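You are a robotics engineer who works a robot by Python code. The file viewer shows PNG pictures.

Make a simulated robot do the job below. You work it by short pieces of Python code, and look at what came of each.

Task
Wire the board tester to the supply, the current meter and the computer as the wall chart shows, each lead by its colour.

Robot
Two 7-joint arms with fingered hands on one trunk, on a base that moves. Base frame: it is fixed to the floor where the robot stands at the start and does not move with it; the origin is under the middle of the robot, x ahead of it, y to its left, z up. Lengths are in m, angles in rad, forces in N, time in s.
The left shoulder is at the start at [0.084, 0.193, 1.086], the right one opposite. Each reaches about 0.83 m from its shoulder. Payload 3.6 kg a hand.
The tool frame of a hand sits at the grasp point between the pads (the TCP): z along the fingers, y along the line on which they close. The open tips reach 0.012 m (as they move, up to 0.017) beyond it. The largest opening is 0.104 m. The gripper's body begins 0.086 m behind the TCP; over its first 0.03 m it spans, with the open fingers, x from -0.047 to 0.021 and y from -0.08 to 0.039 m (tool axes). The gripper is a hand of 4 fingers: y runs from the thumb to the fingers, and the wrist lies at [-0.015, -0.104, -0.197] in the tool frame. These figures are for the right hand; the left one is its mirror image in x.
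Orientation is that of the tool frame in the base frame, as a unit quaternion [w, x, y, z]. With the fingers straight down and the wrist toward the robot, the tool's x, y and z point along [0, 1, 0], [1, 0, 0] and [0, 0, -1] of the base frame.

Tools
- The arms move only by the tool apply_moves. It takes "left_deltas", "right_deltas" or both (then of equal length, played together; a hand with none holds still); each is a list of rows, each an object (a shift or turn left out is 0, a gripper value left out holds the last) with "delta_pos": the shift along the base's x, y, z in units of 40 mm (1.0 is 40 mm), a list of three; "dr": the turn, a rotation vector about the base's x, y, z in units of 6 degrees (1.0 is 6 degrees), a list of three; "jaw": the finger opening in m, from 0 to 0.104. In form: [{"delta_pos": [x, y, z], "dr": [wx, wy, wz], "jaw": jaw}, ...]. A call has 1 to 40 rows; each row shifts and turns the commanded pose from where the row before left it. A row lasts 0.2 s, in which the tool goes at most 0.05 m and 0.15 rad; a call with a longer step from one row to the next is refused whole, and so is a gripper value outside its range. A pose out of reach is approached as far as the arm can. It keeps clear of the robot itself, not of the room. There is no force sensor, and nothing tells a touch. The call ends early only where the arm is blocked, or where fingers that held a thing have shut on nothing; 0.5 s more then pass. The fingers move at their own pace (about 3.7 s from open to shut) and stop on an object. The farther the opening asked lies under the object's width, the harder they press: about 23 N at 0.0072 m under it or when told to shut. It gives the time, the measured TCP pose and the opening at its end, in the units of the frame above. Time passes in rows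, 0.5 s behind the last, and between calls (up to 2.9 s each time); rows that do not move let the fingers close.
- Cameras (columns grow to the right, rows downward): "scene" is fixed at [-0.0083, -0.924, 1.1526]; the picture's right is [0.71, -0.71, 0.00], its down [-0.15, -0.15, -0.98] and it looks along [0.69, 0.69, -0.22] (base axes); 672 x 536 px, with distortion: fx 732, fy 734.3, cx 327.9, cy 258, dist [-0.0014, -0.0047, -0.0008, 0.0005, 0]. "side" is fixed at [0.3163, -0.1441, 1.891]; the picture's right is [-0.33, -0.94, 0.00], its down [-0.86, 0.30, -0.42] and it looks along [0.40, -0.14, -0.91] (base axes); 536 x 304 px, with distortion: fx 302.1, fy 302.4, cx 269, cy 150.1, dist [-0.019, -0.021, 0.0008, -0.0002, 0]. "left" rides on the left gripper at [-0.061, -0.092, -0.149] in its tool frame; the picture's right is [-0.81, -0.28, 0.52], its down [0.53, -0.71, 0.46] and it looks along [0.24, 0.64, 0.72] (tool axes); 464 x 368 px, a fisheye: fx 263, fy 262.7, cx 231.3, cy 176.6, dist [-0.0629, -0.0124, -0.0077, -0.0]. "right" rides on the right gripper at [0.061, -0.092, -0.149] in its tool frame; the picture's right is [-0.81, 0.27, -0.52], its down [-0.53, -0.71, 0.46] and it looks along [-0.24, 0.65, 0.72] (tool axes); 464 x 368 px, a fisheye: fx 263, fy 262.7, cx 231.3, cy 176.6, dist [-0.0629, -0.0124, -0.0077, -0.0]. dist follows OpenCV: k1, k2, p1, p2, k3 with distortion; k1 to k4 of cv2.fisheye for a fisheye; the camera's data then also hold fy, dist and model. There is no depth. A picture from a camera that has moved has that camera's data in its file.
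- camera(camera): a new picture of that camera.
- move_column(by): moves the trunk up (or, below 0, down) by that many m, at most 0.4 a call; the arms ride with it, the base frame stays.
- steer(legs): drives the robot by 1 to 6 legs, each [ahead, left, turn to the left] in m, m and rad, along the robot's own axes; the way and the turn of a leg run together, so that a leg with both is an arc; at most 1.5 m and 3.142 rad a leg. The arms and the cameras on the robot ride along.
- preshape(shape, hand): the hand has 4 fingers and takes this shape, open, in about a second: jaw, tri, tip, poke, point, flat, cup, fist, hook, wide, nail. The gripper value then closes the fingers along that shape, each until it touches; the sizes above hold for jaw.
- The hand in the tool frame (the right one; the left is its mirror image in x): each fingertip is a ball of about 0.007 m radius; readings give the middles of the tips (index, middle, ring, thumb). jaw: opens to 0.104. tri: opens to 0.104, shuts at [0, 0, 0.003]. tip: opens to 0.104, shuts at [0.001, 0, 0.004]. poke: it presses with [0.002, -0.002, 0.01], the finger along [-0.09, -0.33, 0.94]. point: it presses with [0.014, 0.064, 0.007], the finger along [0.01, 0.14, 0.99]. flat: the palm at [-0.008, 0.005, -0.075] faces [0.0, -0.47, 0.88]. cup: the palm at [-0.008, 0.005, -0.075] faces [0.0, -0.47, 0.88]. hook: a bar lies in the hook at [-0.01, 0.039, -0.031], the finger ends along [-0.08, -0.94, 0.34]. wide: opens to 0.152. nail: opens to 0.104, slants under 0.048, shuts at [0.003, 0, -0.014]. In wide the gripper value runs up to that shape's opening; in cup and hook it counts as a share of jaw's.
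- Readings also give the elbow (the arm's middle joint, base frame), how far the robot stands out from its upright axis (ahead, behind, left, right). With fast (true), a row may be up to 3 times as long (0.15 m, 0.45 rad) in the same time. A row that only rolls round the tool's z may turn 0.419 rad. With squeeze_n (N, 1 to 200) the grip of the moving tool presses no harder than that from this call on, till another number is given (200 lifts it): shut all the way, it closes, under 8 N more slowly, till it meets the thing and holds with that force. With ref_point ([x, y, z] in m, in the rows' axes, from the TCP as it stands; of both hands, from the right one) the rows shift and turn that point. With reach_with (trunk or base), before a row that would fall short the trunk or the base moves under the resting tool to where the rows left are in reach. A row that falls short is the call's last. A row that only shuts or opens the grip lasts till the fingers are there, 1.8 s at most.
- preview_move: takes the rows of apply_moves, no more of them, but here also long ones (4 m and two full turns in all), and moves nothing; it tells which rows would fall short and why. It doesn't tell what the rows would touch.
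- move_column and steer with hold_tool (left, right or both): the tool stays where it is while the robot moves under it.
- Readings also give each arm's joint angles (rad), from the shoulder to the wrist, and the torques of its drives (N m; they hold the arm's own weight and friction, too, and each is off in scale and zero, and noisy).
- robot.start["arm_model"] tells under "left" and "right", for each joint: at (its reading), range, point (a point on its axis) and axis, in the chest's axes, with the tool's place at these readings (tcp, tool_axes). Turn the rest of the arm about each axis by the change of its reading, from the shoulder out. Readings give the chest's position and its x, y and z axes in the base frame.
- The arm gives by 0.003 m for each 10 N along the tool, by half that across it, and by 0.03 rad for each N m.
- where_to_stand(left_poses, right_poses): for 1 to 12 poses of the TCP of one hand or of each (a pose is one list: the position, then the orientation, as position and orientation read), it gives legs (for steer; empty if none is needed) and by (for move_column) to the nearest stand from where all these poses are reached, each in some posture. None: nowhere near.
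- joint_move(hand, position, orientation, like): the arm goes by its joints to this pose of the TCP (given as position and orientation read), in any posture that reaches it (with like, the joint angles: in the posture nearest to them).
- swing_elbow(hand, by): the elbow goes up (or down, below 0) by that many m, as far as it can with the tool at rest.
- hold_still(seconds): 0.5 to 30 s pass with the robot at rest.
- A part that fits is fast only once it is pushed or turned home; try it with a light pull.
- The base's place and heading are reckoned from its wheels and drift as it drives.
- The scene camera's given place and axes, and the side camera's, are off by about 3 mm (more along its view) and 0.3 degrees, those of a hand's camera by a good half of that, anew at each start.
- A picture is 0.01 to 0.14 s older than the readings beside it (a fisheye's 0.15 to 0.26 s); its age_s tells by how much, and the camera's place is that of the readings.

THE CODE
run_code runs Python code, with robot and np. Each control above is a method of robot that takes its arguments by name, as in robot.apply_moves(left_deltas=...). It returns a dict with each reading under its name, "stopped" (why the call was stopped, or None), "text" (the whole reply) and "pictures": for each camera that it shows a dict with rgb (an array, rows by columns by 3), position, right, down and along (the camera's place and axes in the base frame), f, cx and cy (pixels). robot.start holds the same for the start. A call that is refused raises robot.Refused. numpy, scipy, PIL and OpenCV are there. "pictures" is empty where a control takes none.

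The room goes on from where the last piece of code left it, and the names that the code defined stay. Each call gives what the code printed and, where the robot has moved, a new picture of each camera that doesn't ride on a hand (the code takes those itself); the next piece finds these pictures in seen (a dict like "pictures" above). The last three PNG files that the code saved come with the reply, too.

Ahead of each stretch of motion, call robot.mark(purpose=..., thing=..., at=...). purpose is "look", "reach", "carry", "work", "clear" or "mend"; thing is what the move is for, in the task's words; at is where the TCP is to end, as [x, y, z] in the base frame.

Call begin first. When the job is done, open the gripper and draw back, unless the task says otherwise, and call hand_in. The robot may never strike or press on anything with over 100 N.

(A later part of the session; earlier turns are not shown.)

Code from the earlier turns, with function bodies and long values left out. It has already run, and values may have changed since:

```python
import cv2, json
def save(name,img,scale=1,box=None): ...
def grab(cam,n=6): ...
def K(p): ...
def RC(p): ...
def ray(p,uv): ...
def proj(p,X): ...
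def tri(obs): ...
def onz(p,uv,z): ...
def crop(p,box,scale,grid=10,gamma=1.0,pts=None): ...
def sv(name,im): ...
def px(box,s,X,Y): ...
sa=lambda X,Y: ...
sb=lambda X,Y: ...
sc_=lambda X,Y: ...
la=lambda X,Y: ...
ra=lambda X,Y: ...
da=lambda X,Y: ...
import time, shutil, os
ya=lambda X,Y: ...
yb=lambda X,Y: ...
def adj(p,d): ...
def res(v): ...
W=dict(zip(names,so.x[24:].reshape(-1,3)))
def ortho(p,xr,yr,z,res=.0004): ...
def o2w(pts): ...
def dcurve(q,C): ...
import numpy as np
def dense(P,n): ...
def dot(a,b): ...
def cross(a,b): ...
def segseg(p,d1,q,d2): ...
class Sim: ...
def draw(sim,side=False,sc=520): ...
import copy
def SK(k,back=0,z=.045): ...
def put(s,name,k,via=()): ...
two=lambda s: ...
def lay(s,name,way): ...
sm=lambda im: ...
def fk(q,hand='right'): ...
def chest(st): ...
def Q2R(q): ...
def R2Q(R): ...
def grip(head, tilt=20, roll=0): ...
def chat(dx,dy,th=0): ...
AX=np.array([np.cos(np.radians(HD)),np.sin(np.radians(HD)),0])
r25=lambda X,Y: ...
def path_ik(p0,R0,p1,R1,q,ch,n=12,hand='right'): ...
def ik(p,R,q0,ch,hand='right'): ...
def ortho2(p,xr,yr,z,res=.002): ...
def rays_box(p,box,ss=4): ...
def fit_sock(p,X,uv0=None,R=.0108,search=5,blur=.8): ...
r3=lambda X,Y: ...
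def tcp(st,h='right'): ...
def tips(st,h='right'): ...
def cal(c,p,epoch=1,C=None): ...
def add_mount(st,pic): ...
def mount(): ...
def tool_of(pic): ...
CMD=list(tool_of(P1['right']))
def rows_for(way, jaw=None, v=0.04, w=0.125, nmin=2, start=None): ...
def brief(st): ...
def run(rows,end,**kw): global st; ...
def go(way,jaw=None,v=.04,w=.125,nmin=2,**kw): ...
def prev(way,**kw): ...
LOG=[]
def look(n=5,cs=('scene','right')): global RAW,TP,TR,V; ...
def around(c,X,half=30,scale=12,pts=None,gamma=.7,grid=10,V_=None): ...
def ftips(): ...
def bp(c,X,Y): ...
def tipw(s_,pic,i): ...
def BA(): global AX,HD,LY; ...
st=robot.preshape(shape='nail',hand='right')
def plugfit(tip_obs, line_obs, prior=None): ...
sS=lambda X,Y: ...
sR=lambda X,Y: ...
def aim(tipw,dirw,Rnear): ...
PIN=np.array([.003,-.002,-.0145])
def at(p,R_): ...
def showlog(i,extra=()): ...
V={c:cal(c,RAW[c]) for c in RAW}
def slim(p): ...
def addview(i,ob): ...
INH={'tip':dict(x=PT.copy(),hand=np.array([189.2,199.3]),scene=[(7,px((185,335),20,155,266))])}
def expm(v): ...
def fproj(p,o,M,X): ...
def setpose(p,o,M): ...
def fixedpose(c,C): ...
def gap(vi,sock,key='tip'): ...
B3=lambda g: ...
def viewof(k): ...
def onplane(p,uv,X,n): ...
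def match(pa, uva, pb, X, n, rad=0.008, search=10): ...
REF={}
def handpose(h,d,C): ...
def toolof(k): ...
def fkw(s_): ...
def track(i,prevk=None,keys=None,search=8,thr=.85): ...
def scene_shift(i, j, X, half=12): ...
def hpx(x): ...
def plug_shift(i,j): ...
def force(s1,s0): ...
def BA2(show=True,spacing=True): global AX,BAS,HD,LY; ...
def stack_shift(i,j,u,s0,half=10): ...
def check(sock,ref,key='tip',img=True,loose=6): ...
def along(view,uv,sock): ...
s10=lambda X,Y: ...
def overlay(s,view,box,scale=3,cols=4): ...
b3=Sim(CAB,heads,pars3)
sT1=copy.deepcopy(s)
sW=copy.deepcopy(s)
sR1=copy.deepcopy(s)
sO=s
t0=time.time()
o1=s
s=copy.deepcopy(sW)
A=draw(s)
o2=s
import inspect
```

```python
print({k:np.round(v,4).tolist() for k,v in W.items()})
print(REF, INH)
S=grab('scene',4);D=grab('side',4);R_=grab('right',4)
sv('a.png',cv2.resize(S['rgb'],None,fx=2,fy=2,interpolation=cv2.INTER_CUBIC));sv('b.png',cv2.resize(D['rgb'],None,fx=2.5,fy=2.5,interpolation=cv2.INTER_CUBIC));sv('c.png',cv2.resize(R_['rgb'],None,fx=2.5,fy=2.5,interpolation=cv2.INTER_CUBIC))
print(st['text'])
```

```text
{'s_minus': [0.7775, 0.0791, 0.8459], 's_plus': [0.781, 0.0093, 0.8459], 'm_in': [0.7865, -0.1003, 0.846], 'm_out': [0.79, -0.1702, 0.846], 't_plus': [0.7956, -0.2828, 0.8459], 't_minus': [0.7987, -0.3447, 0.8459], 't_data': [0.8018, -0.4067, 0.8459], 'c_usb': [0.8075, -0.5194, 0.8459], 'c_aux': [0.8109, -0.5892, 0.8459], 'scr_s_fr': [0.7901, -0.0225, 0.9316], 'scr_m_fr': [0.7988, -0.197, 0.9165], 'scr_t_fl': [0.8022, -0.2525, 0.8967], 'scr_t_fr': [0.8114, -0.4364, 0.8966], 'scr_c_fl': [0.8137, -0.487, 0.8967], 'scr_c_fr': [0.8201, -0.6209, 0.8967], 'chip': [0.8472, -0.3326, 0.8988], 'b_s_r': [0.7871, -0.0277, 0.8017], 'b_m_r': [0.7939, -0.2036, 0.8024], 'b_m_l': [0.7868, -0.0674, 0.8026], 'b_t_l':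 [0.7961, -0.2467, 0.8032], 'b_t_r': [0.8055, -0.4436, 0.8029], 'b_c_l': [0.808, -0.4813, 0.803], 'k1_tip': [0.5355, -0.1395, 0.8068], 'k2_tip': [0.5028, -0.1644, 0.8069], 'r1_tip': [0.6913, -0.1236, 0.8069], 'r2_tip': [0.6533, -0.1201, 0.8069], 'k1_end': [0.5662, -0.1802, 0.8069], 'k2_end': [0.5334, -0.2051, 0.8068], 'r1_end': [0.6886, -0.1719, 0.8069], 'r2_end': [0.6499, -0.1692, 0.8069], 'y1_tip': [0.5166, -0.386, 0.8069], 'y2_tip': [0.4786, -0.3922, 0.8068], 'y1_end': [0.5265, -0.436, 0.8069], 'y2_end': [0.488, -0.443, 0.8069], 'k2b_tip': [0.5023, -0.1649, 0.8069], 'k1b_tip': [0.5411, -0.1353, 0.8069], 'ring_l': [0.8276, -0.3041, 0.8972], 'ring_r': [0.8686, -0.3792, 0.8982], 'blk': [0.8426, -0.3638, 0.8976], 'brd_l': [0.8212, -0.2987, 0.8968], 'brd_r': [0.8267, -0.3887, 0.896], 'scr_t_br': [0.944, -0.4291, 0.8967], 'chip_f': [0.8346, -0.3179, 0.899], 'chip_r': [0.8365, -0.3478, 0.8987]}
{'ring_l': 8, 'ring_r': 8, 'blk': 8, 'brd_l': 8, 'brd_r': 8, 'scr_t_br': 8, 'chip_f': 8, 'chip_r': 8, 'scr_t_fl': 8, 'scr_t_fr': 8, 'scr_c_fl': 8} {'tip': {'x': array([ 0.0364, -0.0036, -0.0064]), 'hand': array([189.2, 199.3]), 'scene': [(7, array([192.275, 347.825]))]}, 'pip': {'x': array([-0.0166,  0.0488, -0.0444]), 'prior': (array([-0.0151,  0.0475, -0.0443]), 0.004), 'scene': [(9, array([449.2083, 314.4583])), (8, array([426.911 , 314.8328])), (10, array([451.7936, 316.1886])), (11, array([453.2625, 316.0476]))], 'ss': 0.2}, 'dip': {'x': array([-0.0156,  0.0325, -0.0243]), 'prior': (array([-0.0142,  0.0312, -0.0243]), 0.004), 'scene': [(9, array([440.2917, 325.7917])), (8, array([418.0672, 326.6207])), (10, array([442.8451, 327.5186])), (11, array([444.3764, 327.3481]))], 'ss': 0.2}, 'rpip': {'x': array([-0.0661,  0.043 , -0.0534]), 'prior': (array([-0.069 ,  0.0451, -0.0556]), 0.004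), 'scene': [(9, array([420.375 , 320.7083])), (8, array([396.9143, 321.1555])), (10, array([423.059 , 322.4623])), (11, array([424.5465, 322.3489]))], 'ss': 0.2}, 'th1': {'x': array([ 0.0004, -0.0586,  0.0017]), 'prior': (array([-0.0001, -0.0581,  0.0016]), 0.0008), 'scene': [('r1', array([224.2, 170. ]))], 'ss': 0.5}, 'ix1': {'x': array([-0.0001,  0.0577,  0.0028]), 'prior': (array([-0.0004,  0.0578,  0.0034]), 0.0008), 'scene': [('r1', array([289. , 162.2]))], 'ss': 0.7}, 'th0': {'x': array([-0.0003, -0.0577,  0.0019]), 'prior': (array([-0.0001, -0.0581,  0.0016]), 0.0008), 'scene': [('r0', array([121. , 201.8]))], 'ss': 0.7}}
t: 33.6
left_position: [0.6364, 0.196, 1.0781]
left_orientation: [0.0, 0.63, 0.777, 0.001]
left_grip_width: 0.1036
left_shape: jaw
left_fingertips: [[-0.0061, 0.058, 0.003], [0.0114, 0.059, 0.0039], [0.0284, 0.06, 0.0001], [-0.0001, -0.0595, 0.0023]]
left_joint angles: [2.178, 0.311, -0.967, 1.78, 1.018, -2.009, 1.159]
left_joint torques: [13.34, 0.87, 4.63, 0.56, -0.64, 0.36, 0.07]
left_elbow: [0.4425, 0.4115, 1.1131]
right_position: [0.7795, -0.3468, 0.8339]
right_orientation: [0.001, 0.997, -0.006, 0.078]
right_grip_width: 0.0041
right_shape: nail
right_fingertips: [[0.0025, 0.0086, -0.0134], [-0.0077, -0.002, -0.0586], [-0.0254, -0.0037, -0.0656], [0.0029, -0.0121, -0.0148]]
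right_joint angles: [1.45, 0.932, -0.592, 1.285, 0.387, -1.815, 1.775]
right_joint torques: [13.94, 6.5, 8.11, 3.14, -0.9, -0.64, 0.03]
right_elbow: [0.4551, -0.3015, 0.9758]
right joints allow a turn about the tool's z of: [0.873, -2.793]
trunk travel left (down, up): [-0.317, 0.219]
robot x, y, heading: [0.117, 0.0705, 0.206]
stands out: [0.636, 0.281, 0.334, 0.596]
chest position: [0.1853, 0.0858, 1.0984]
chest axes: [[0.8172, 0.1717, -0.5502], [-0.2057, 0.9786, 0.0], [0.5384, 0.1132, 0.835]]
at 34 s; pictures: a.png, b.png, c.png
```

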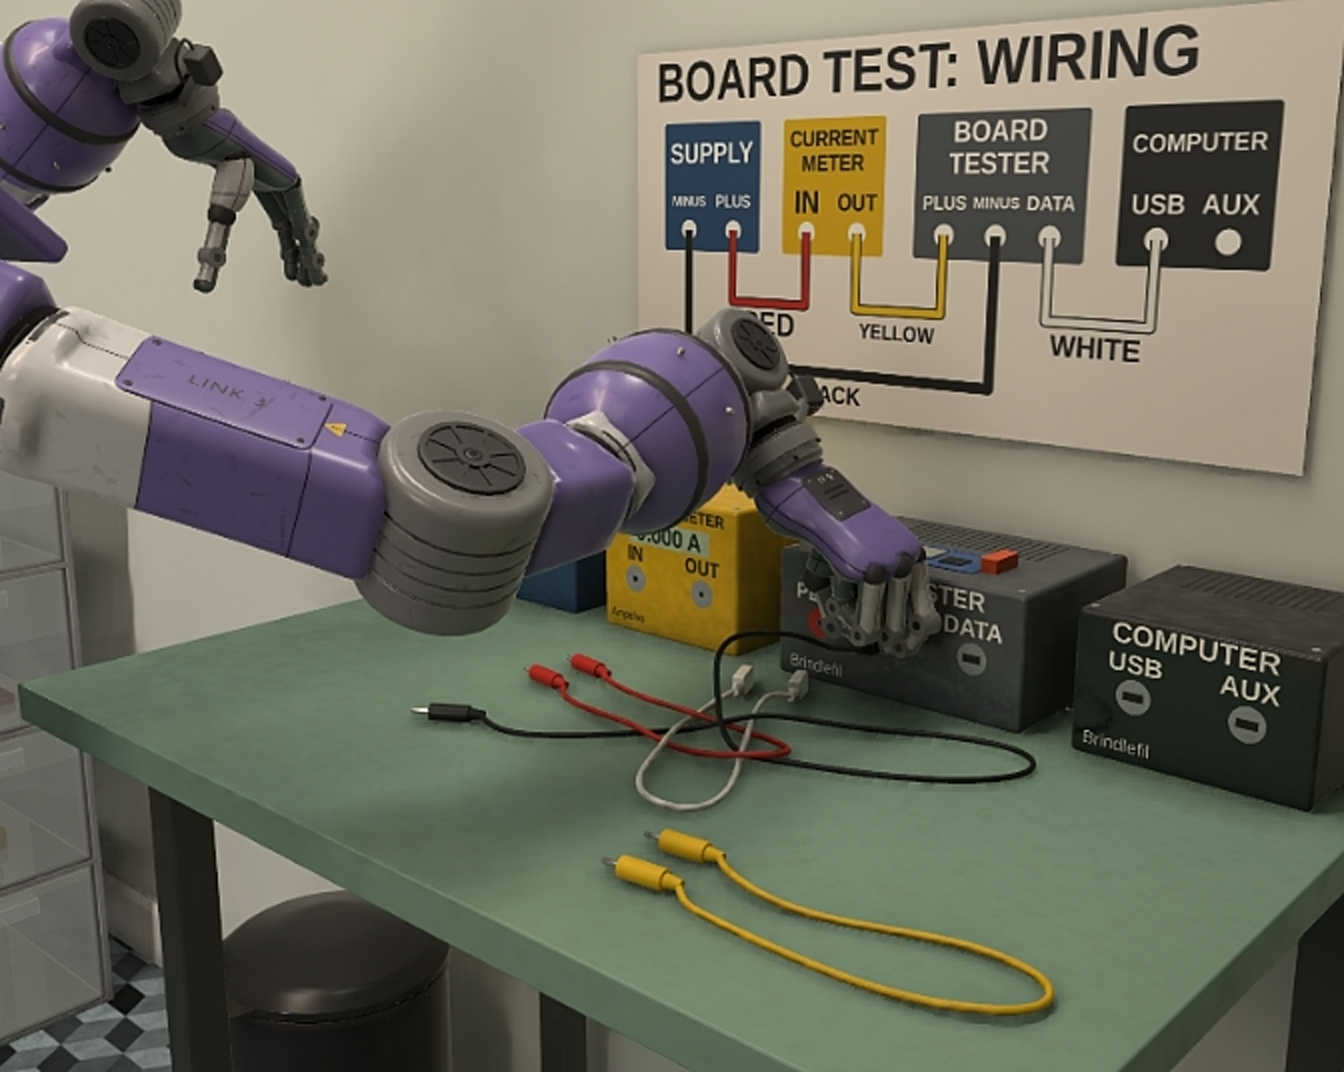

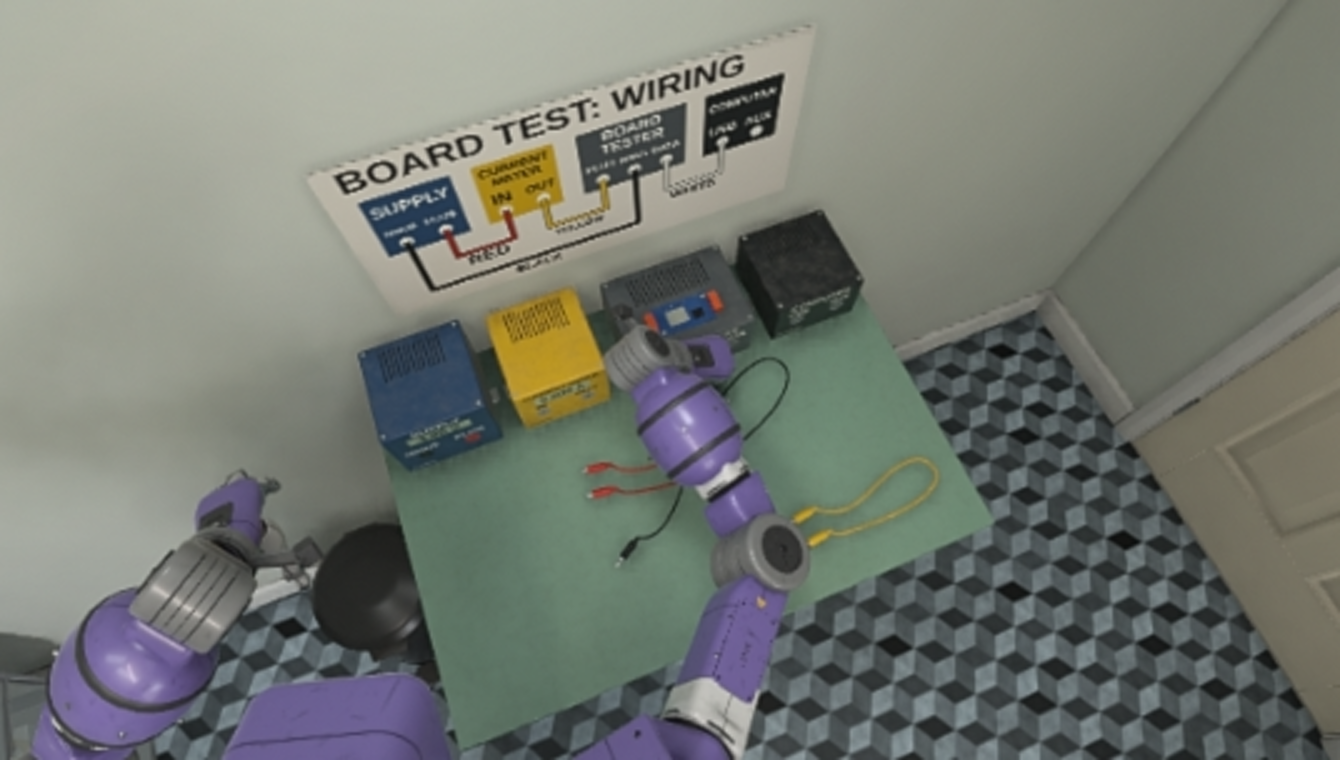

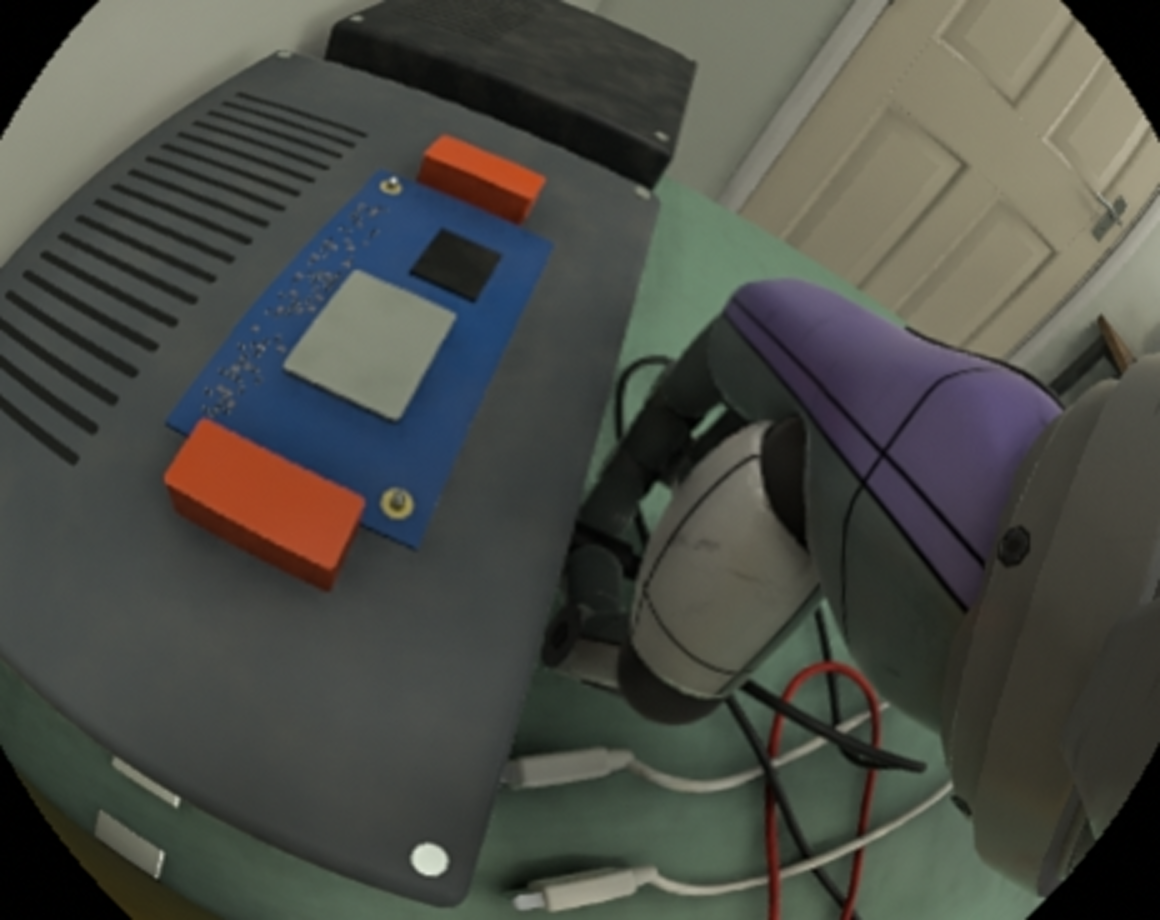

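```python
ims=[]
for i in [3,4,5,6,7]:
    s,R=LOG[i];p=cal('scene',R['scene']);tp,tr=tool_of(R['right'])
    print(i,np.round(tp,4),s['right_shape'],s['right_grip_width'],s['right_fingertips'])
    ims.append(around('scene',tp+[0,0,.02],55,5,V_={'scene':p}))
sv('a.png',np.vstack([np.hstack(ims[:2]),np.hstack(ims[2:4])]))
ims=[]
for i in [4,5]:
    s,R=LOG[i];ims.append(crop(R['right'],(150,130,350,330),3.5,20,.7))
sv('b.png',np.hstack(ims))
print(PIN)
```

```text
3 [ 0.5243 -0.1911  0.83  ] tip 0.0001 [[0.0009, 0.0054, 0.004], [-0.009, -0.0046, -0.0483], [-0.0246, -0.0075, -0.056], [0.0005, -0.006, 0.0031]]
4 [ 0.524  -0.1917  0.8255] nail 0.0224 [[0.0023, 0.0176, -0.0133], [-0.0075, -0.0041, -0.0471], [-0.0246, -0.0073, -0.0549], [0.0024, -0.0193, -0.0153]]
5 [ 0.5252 -0.1922  0.7934] nail 0.0224 [[0.0023, 0.0176, -0.0133], [-0.0075, -0.0041, -0.0471], [-0.0246, -0.0073, -0.0549], [0.0024, -0.0193, -0.0153]]
6 [ 0.5245 -0.1914  0.7927] nail 0.0069 [[0.0042, 0.0087, -0.0142], [-0.008, -0.0036, -0.0521], [-0.0251, -0.0063, -0.0613], [0.0023, -0.0128, -0.0147]]
7 [ 0.525  -0.1914  0.8225] nail 0.0069 [[0.0042, 0.0087, -0.0142], [-0.0077, -0.0025, -0.0571], [-0.0251, -0.0053, -0.0636], [0.0023, -0.0128, -0.0147]]
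[ 0.003  -0.002  -0.0145]
at 34 s; pictures: a.png, b.png
```

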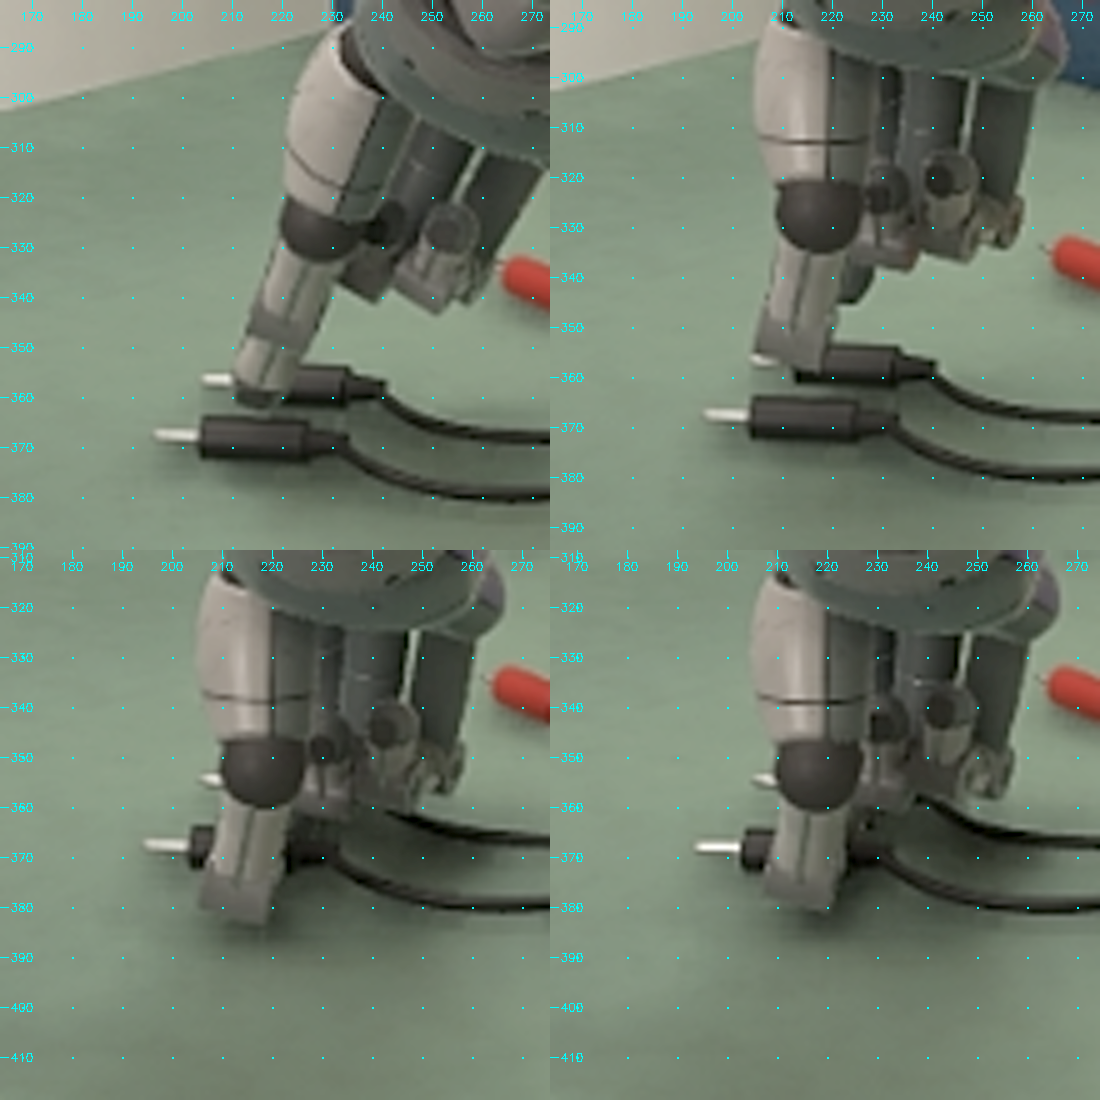

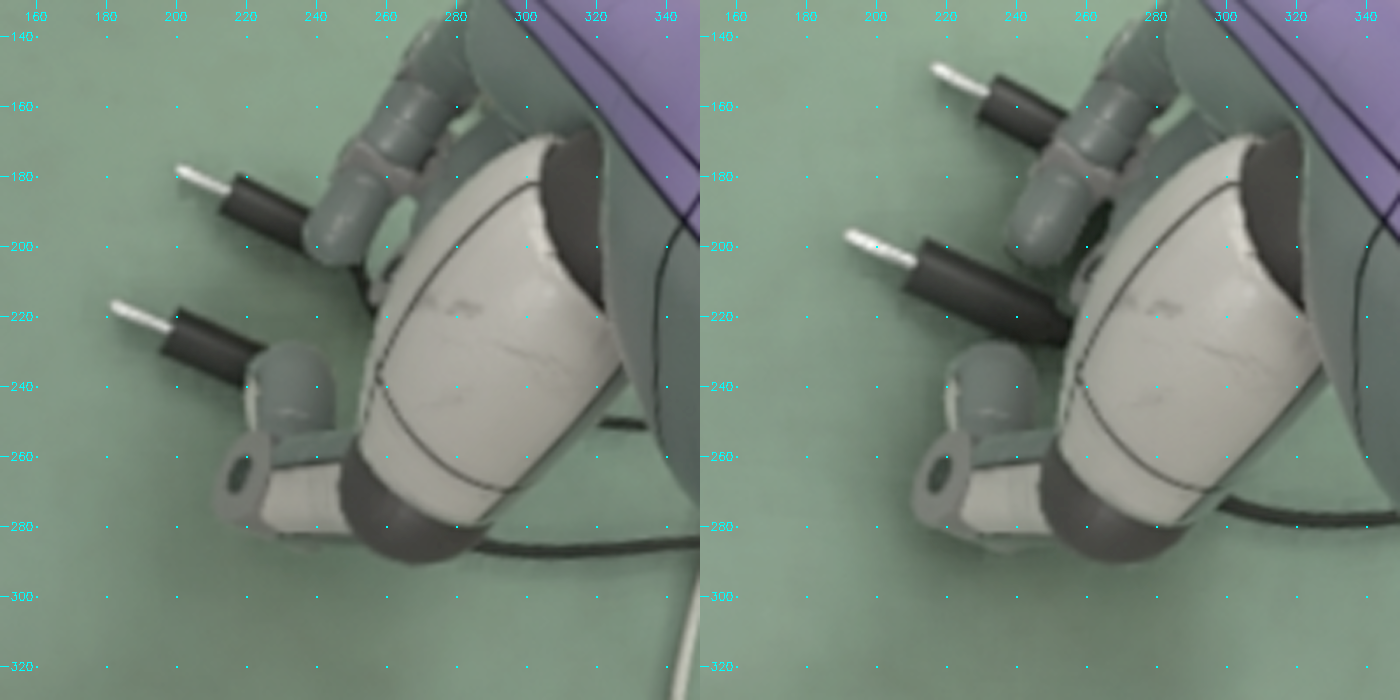

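```python
for i,us in [(4,(205.5,351.3)),(5,(206.5,377.2))]:
    s,R=LOG[i];tp,tr=tool_of(R['right'])
    X,e=tri([(cal('scene',R['scene']),us),(cal('right',R['right']),(218,265))]);print(X,e,tr.T@(X-tp))
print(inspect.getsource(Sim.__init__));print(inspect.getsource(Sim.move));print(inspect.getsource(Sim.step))
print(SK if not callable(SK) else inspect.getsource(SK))
sv('a.png',np.vstack([draw(b3),draw(sT1),draw(sW)]))
```

```text
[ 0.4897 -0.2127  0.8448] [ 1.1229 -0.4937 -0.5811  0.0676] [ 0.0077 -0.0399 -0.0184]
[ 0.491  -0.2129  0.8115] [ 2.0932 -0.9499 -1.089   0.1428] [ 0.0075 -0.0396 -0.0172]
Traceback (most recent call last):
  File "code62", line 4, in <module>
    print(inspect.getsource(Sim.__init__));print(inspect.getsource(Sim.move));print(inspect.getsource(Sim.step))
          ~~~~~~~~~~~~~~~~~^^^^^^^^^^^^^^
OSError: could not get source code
at 34 s; pictures: none, as the robot has not moved
```

```python
d=W['r1_tip']-W['r1_end'];d/=np.linalg.norm(d);print(np.degrees(np.arctan2(d[1],d[0])))
G=W['r1_tip']-.030*d;RG=grip(124,10,3);print(RG@[0,-.04,0])
hov=at(G+[0,0,.03],RG)
p0=CMD[0]+.005*AX
robot.mark(purpose='work',thing='black lead plug in tester MINUS',at=p0.tolist())
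go([(p0,None)])
robot.mark(purpose='clear',thing='black lead plug in tester MINUS',at=(p0+[-.01,0,.04]).tolist())
run([dict(jaw=.024)],list(CMD))
print(st['right_fingertips'])
way=[(p0+[-.012,0.002,.042],grip(10,10)),at([.715,-.23,.89],grip(75,10,2)),at(G+[0,0,.045],grip(118,10,3)),hov]
prev(way)
```

```text
86.81186655921861
[-0.0331 -0.0223  0.0021]
t 34.4 stopped None pos [0.7788, -0.3475, 0.8354] w 0.0036 q [1.464, 0.92, -0.597, 1.258, 0.379, -1.812, 1.766] tips [0.0022, 0.0082, -0.013] [0.0018, -0.0119, -0.0148] tq [14.96, 5.83, 9.16, 4.5, -1.35, 1.44, 0.33] chest [0.1841, 0.0853, 1.0982]
t 36.0 stopped None pos [0.7825, -0.3469, 0.834] w 0.0245 q [1.471, 0.916, -0.599, 1.251, 0.375, -1.808, 1.765] tips [0.001, 0.0201, -0.0133] [0.0019, -0.0195, -0.0148] tq [13.7, 5.37, 7.99, 4.17, -0.67, 0.01, 0.07] chest [0.1855, 0.086, 1.0979]
[[0.001, 0.0201, -0.0133], [-0.0093, -0.0043, -0.0484], [-0.0253, -0.0067, -0.0562], [0.0019, -0.0195, -0.0148]]
19 every row is in reach
right fingertips at the last pose, as now bent (base frame): [[0.708, -0.141, 0.835], [0.699, -0.167, 0.868], [0.706, -0.183, 0.873], [0.675, -0.163, 0.838]]
at 36 s; pictures: scene, side
```

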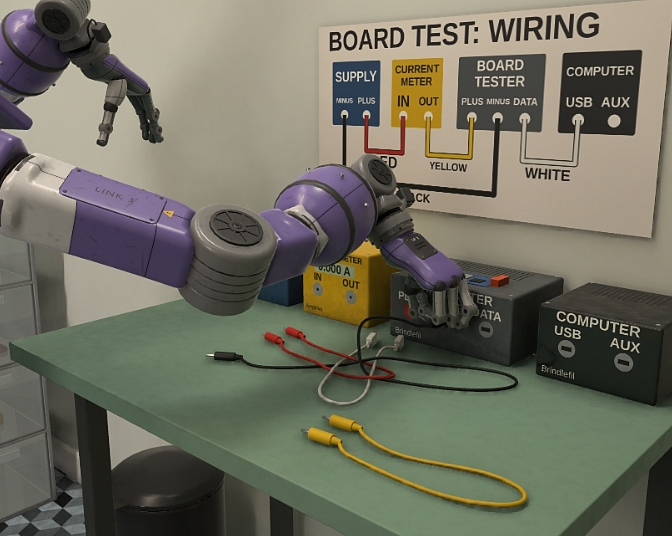

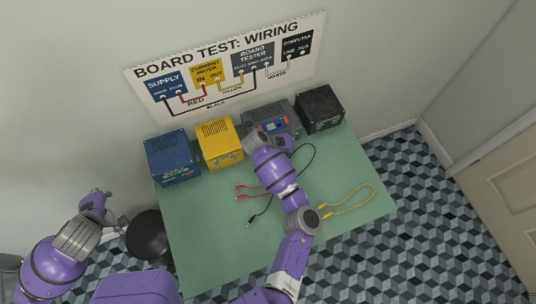

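```python
robot.mark(purpose='reach',thing='red lead plug',at=at(G,RG)[0].tolist())
go(way);look()
sv('a.png',crop(V['right'],(0,0,464,368),2.5,40,.8,proj(V['right'],np.array([W[k] for k in ['r1_tip','r1_end','r2_tip','r2_end','m_in','m_out','s_plus','s_minus']]))))
sv('b.png',crop(V['scene'],(240,270,540,420),4,20,.7))
```

```text
t 40.3 stopped None pos [0.6901, -0.1519, 0.8233] w 0.0245 q [1.103, 1.248, -0.503, 1.751, 1.506, -1.072, -0.044] tips [0.001, 0.0201, -0.0133] [0.0019, -0.0195, -0.0148] tq [10.35, 7.9, 11.03, 2.95, 0.13, 0.55, 0.07] chest [0.1864, 0.0859, 1.0971]
tool [ 0.6913 -0.1532  0.8239] -cmd mm [0.4 0.  1.9] deg [ 0.22 -0.15  0.18] read-tool [-1.2  1.3 -0.6]
at 40 s; pictures: scene, side, a.png, b.png
```

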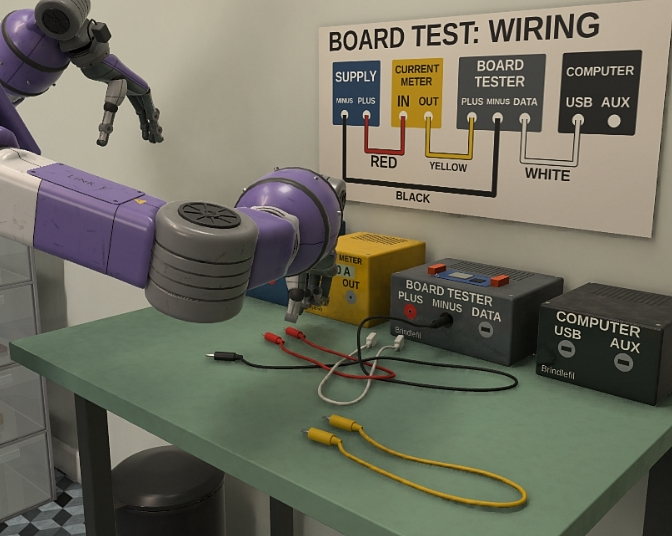

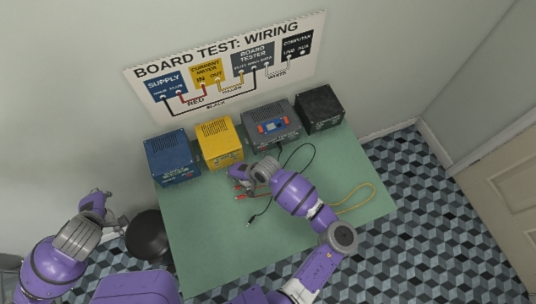

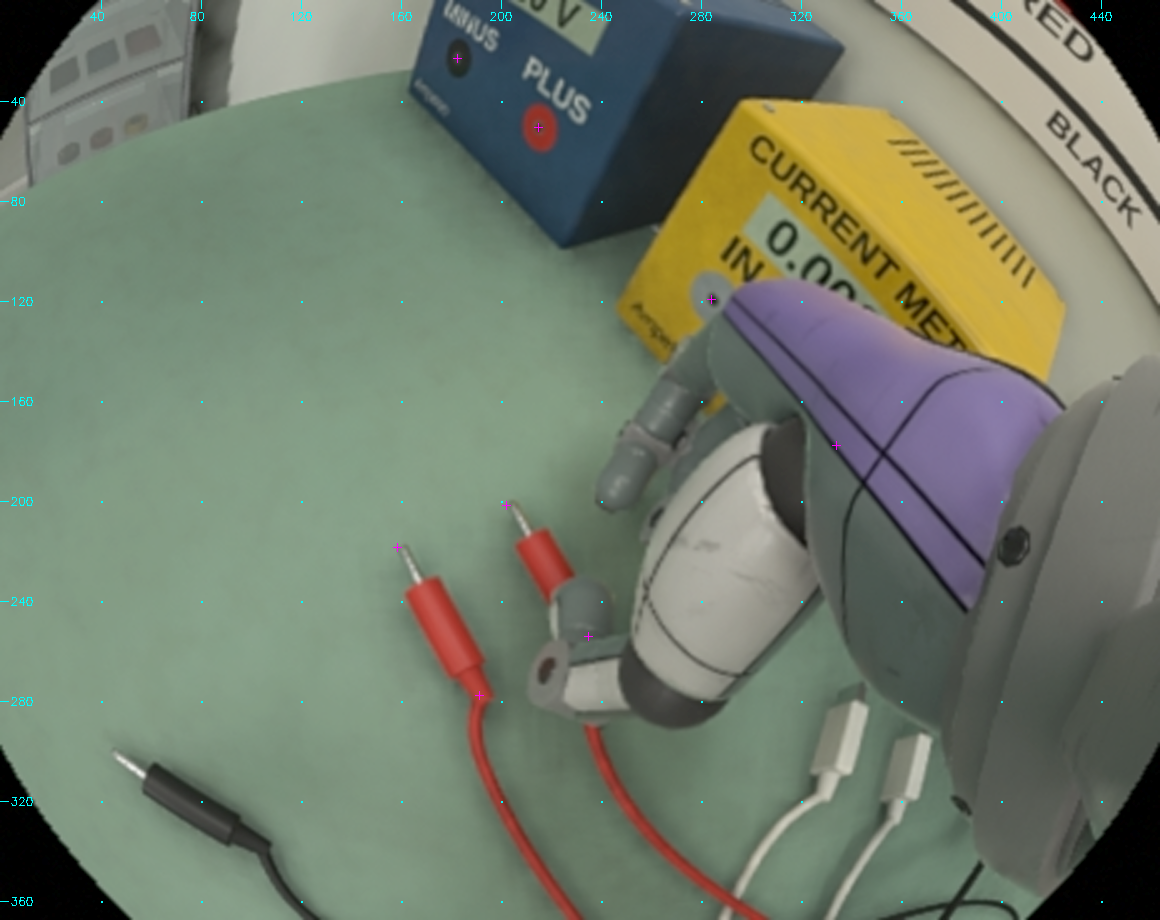

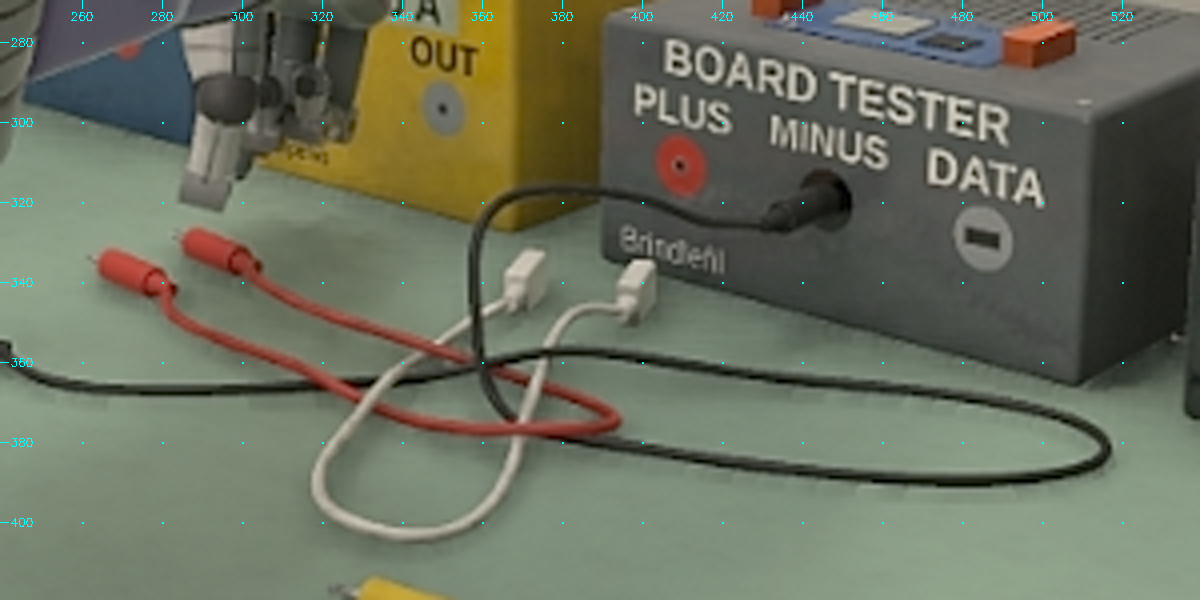

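```python
p=V['right']
ob={}
for k in ['s_minus','s_plus']:
    uv,e=fit_sock(p,W[k]);print(k,uv,proj(p,W[k]),e);ob[k]=(uv,.15)
sv('a.png',np.hstack([crop(p,(150,190,240,290),7,10,.8),crop(p,(310,265,385,335),10,10,.8)]))
sv('b.png',np.hstack([crop(p,(265,100,305,140),15,10,.8),crop(V['scene'],(425,300,465,340),15,10,.55)]))
```

```text
s_minus [182.8626  22.8525] [182.4688  22.7848] 0.041709002110653745
s_plus [215.324   50.5742] [214.7188  50.5488] 0.024527287339410495
at 40 s; pictures: a.png, b.png
```

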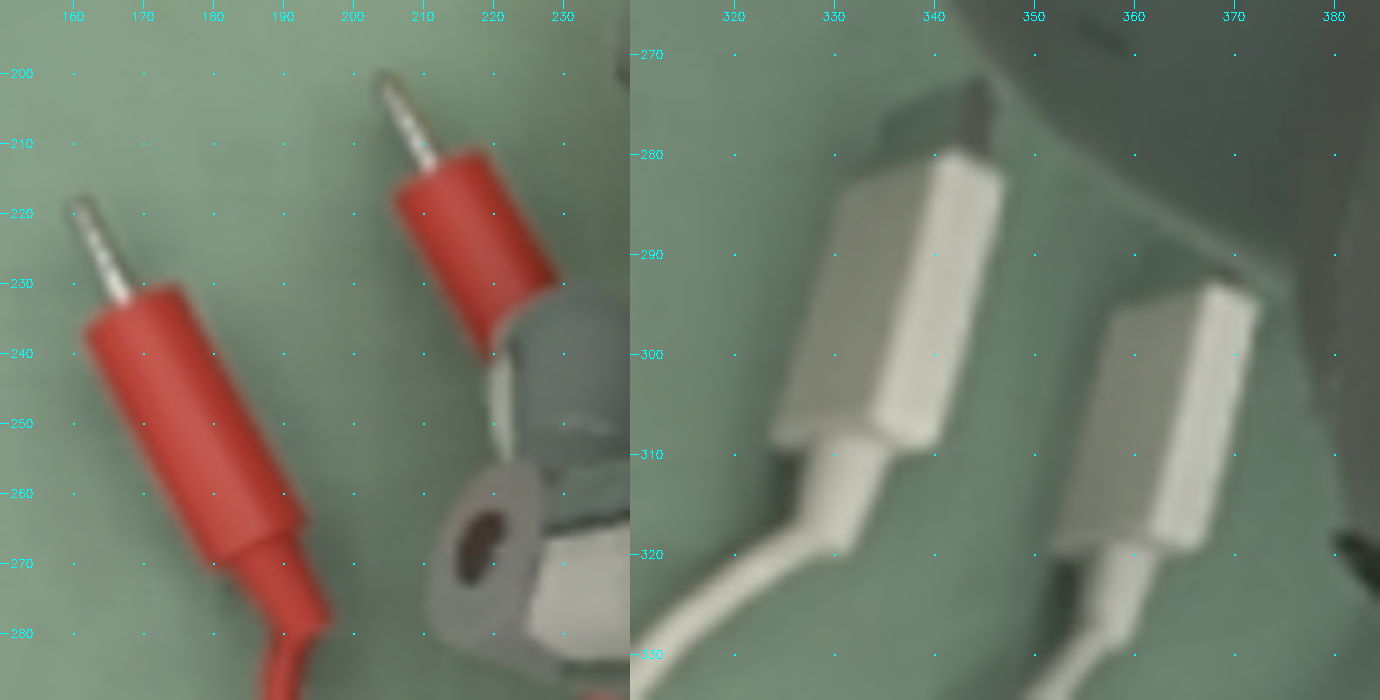

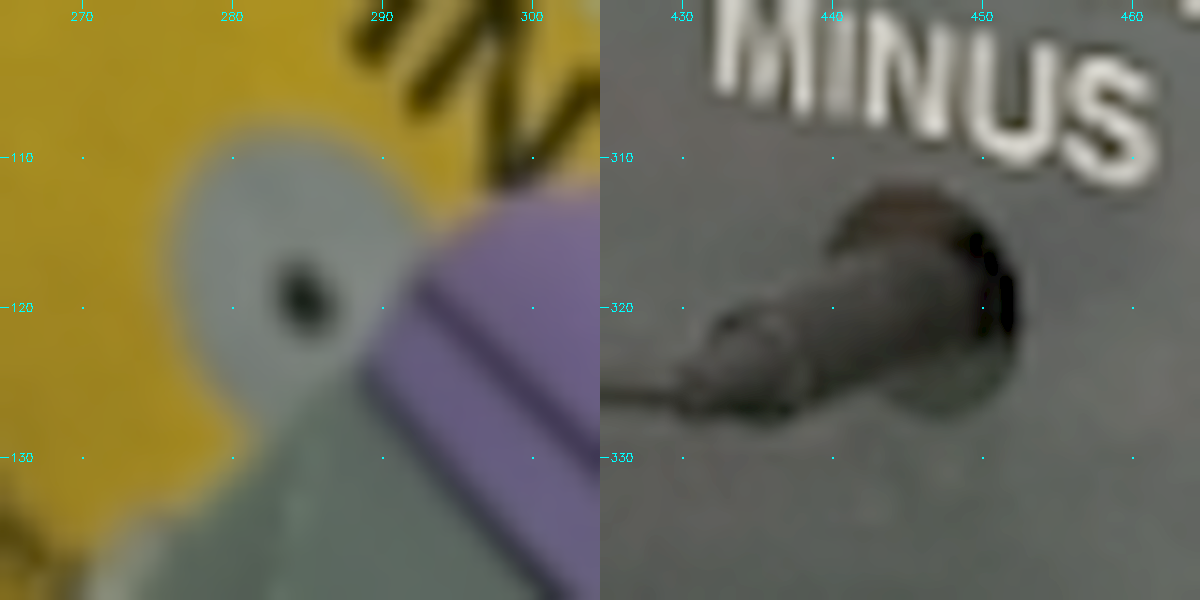

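```python
ob['m_in']=(np.array([284.8,119.4]),.2);ob['r1_tip']=(np.array([204.0,199.8]),.4);ob['r2_tip']=(np.array([160.3,217.9]),.4);ob['r2_end']=(np.array([193.2,280.0]),.7)
i=len(LOG)-1;addview(i,ob);BA2(True)
tp,tr=toolof(i);print(tp-TP)
pv=viewof(i)
for n,uv in dict(r1t=(204,199.8),r1s=(211.9,214.2),r2t=(160.3,217.9),r2b=(186.8,267),r2e=(193.2,280)).items():
    X=onz(pv,uv,.8069);print(n,X,np.round(tr.T@(X+[0,0,.031]-tp)*1e3,1))
print(tp+np.array(st['right_fingertips'])[[0,3]]@tr.T)
```

```text
scene rms 0.21; side rms 0.45; l0 rms 0.21; r0 rms 0.30; r1 rms 0.31; l1 rms 0.16; 0 rms 0.17; 8 rms 0.35; 4 rms 0.18; 7 rms 0.26; 9 rms 0.05; 10 rms 0.10; 11 rms 0.08; 12 rms 0.06; 13 rms 0.06; 14 rms 0.06; 15 rms 0.06; 16 rms 0.06; 17 rms 0.07; 18 rms 0.06; 19 rms 0.19; tip [-0.3  0. ]; pip [-0.   0.1]; pip [0.1 0. ]; pip [ 0.2 -0.2]; pip [-0.4  0.1]; dip [-0.   0.1]; dip [0.1 0. ]; dip [ 0.2 -0.3]; dip [-0.4  0.1]; rpip [0.2 0. ]; rpip [-0.6  0.1]; rpip [ 0.5 -0.2]; rpip [-0.1  0.1]; th1 [ 0.3 -0.1]; ix1 [0.3 0.6]; th0 [-0.3 -0.2]; 
rms 0.5390429106028379 chi2 276.91059827603374 HD 2.9058905659042527 {'scene': array([ 0.0025,  0.0026, -0.0029,  0.0006, -0.0008,  0.0031]), 'side': array([ 0.0005, -0.0007,  0.0007, -0.0009, -0.0044, -0.0014]), 'left': array([ 0.    , -0.0001,  0.0014,  0.0008,  0.0011,  0.0028]), 'right': array([-0.002 ,  0.0001, -0.002 , -0.0035, -0.0046, -0.0026]), 'ep': array([0.0006, 0.0009, 0.0024])}
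[-0.0007  0.0009 -0.0005]
r1t [ 0.6926 -0.1223  0.8069] [ 26.2  17.8 -10.9]
r1s [ 0.6912 -0.1355  0.8069] [ 16.1   9.3 -12.3]
r2t [ 0.6538 -0.1195  0.8069] [ 49.5 -12.7  -5.3]
r2b [ 0.6507 -0.1602  0.8069] [ 17.9 -38.1  -9.7]
r2e [ 0.6491 -0.1704  0.8069] [ 10.4 -45.1 -10.7]
[[ 0.7085 -0.1419  0.8357]
 [ 0.6755 -0.1635  0.8392]]
at 40 s; pictures: none, as the robot has not moved
```

```python
RG=grip(124,10,0)
pc=CMD[0]+CMD[1]@PIN
go([at(pc-.0015*d+[0,0,-.0295],RG)],v=.015)
run([dict(jaw=0.0)],list(CMD),squeeze_n=5)
look();print(ftips())
sv('a.png',np.hstack([around('scene',TP+[0,0,.02],45,7),crop(V['right'],(150,150,290,290),4.5,20,.8)]))
```

```text
t 41.5 stopped None pos [0.6901, -0.1545, 0.7942] w 0.0245 q [1.021, 1.264, -0.531, 1.74, 1.52, -0.916, -0.096] tips [0.001, 0.0201, -0.0133] [0.0019, -0.0195, -0.0148] tq [9.65, 7.48, 10.34, 2.09, 0.07, 0.55, -0.02] chest [0.186, 0.0839, 1.0995]
t 42.8 stopped None pos [0.6905, -0.1544, 0.7937] w 0.0101 q [1.021, 1.262, -0.531, 1.738, 1.518, -0.916, -0.096] tips [0.0043, 0.0099, -0.0144] [0.0023, -0.0142, -0.0163] tq [9.81, 8.13, 11.0, 2.67, 0.27, 0.49, 0.04] chest [0.1862, 0.084, 1.0995]
tool [ 0.6914 -0.154   0.7919] -cmd mm [-0.1  0.4 -0.6] deg [0.18 0.07 0.12] read-tool [-0.9 -0.4  1.8]
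[[ 0.6987 -0.147   0.8069]
 [ 0.68   -0.1624  0.8084]]
at 43 s; pictures: scene, side, a.png
```

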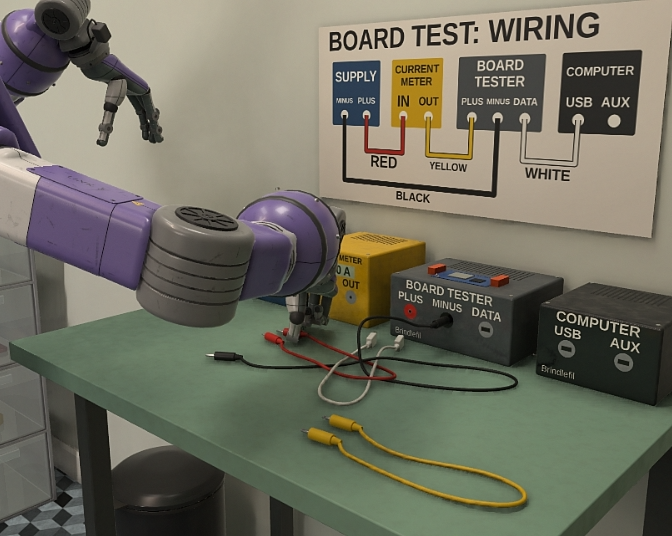

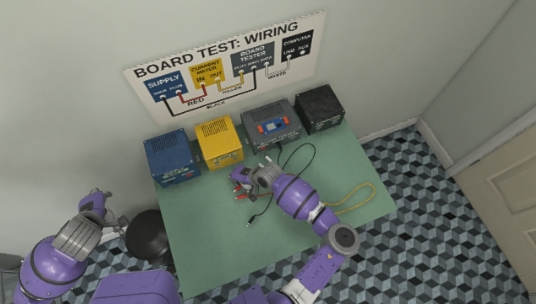

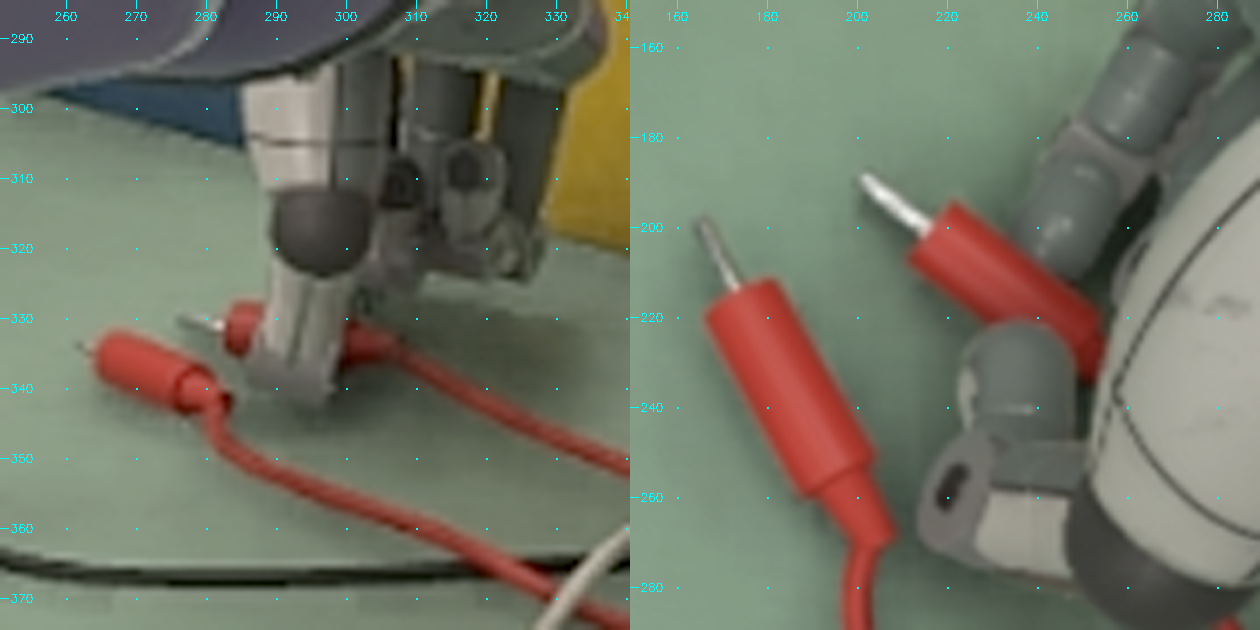

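```python
sv('a.png',sm(np.vstack([two(sT1),two(sW)])));sv('b.png',sm(np.vstack([two(sR1),two(sO)])))
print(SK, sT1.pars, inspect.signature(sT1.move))
```

```text
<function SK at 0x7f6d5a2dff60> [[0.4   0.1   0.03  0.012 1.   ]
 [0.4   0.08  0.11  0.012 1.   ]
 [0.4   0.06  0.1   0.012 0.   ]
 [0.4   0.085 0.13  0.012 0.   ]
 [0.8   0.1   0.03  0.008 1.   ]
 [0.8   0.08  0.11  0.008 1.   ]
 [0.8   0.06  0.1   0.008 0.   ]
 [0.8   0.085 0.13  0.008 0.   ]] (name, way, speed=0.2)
at 43 s; pictures: a.png, b.png
```

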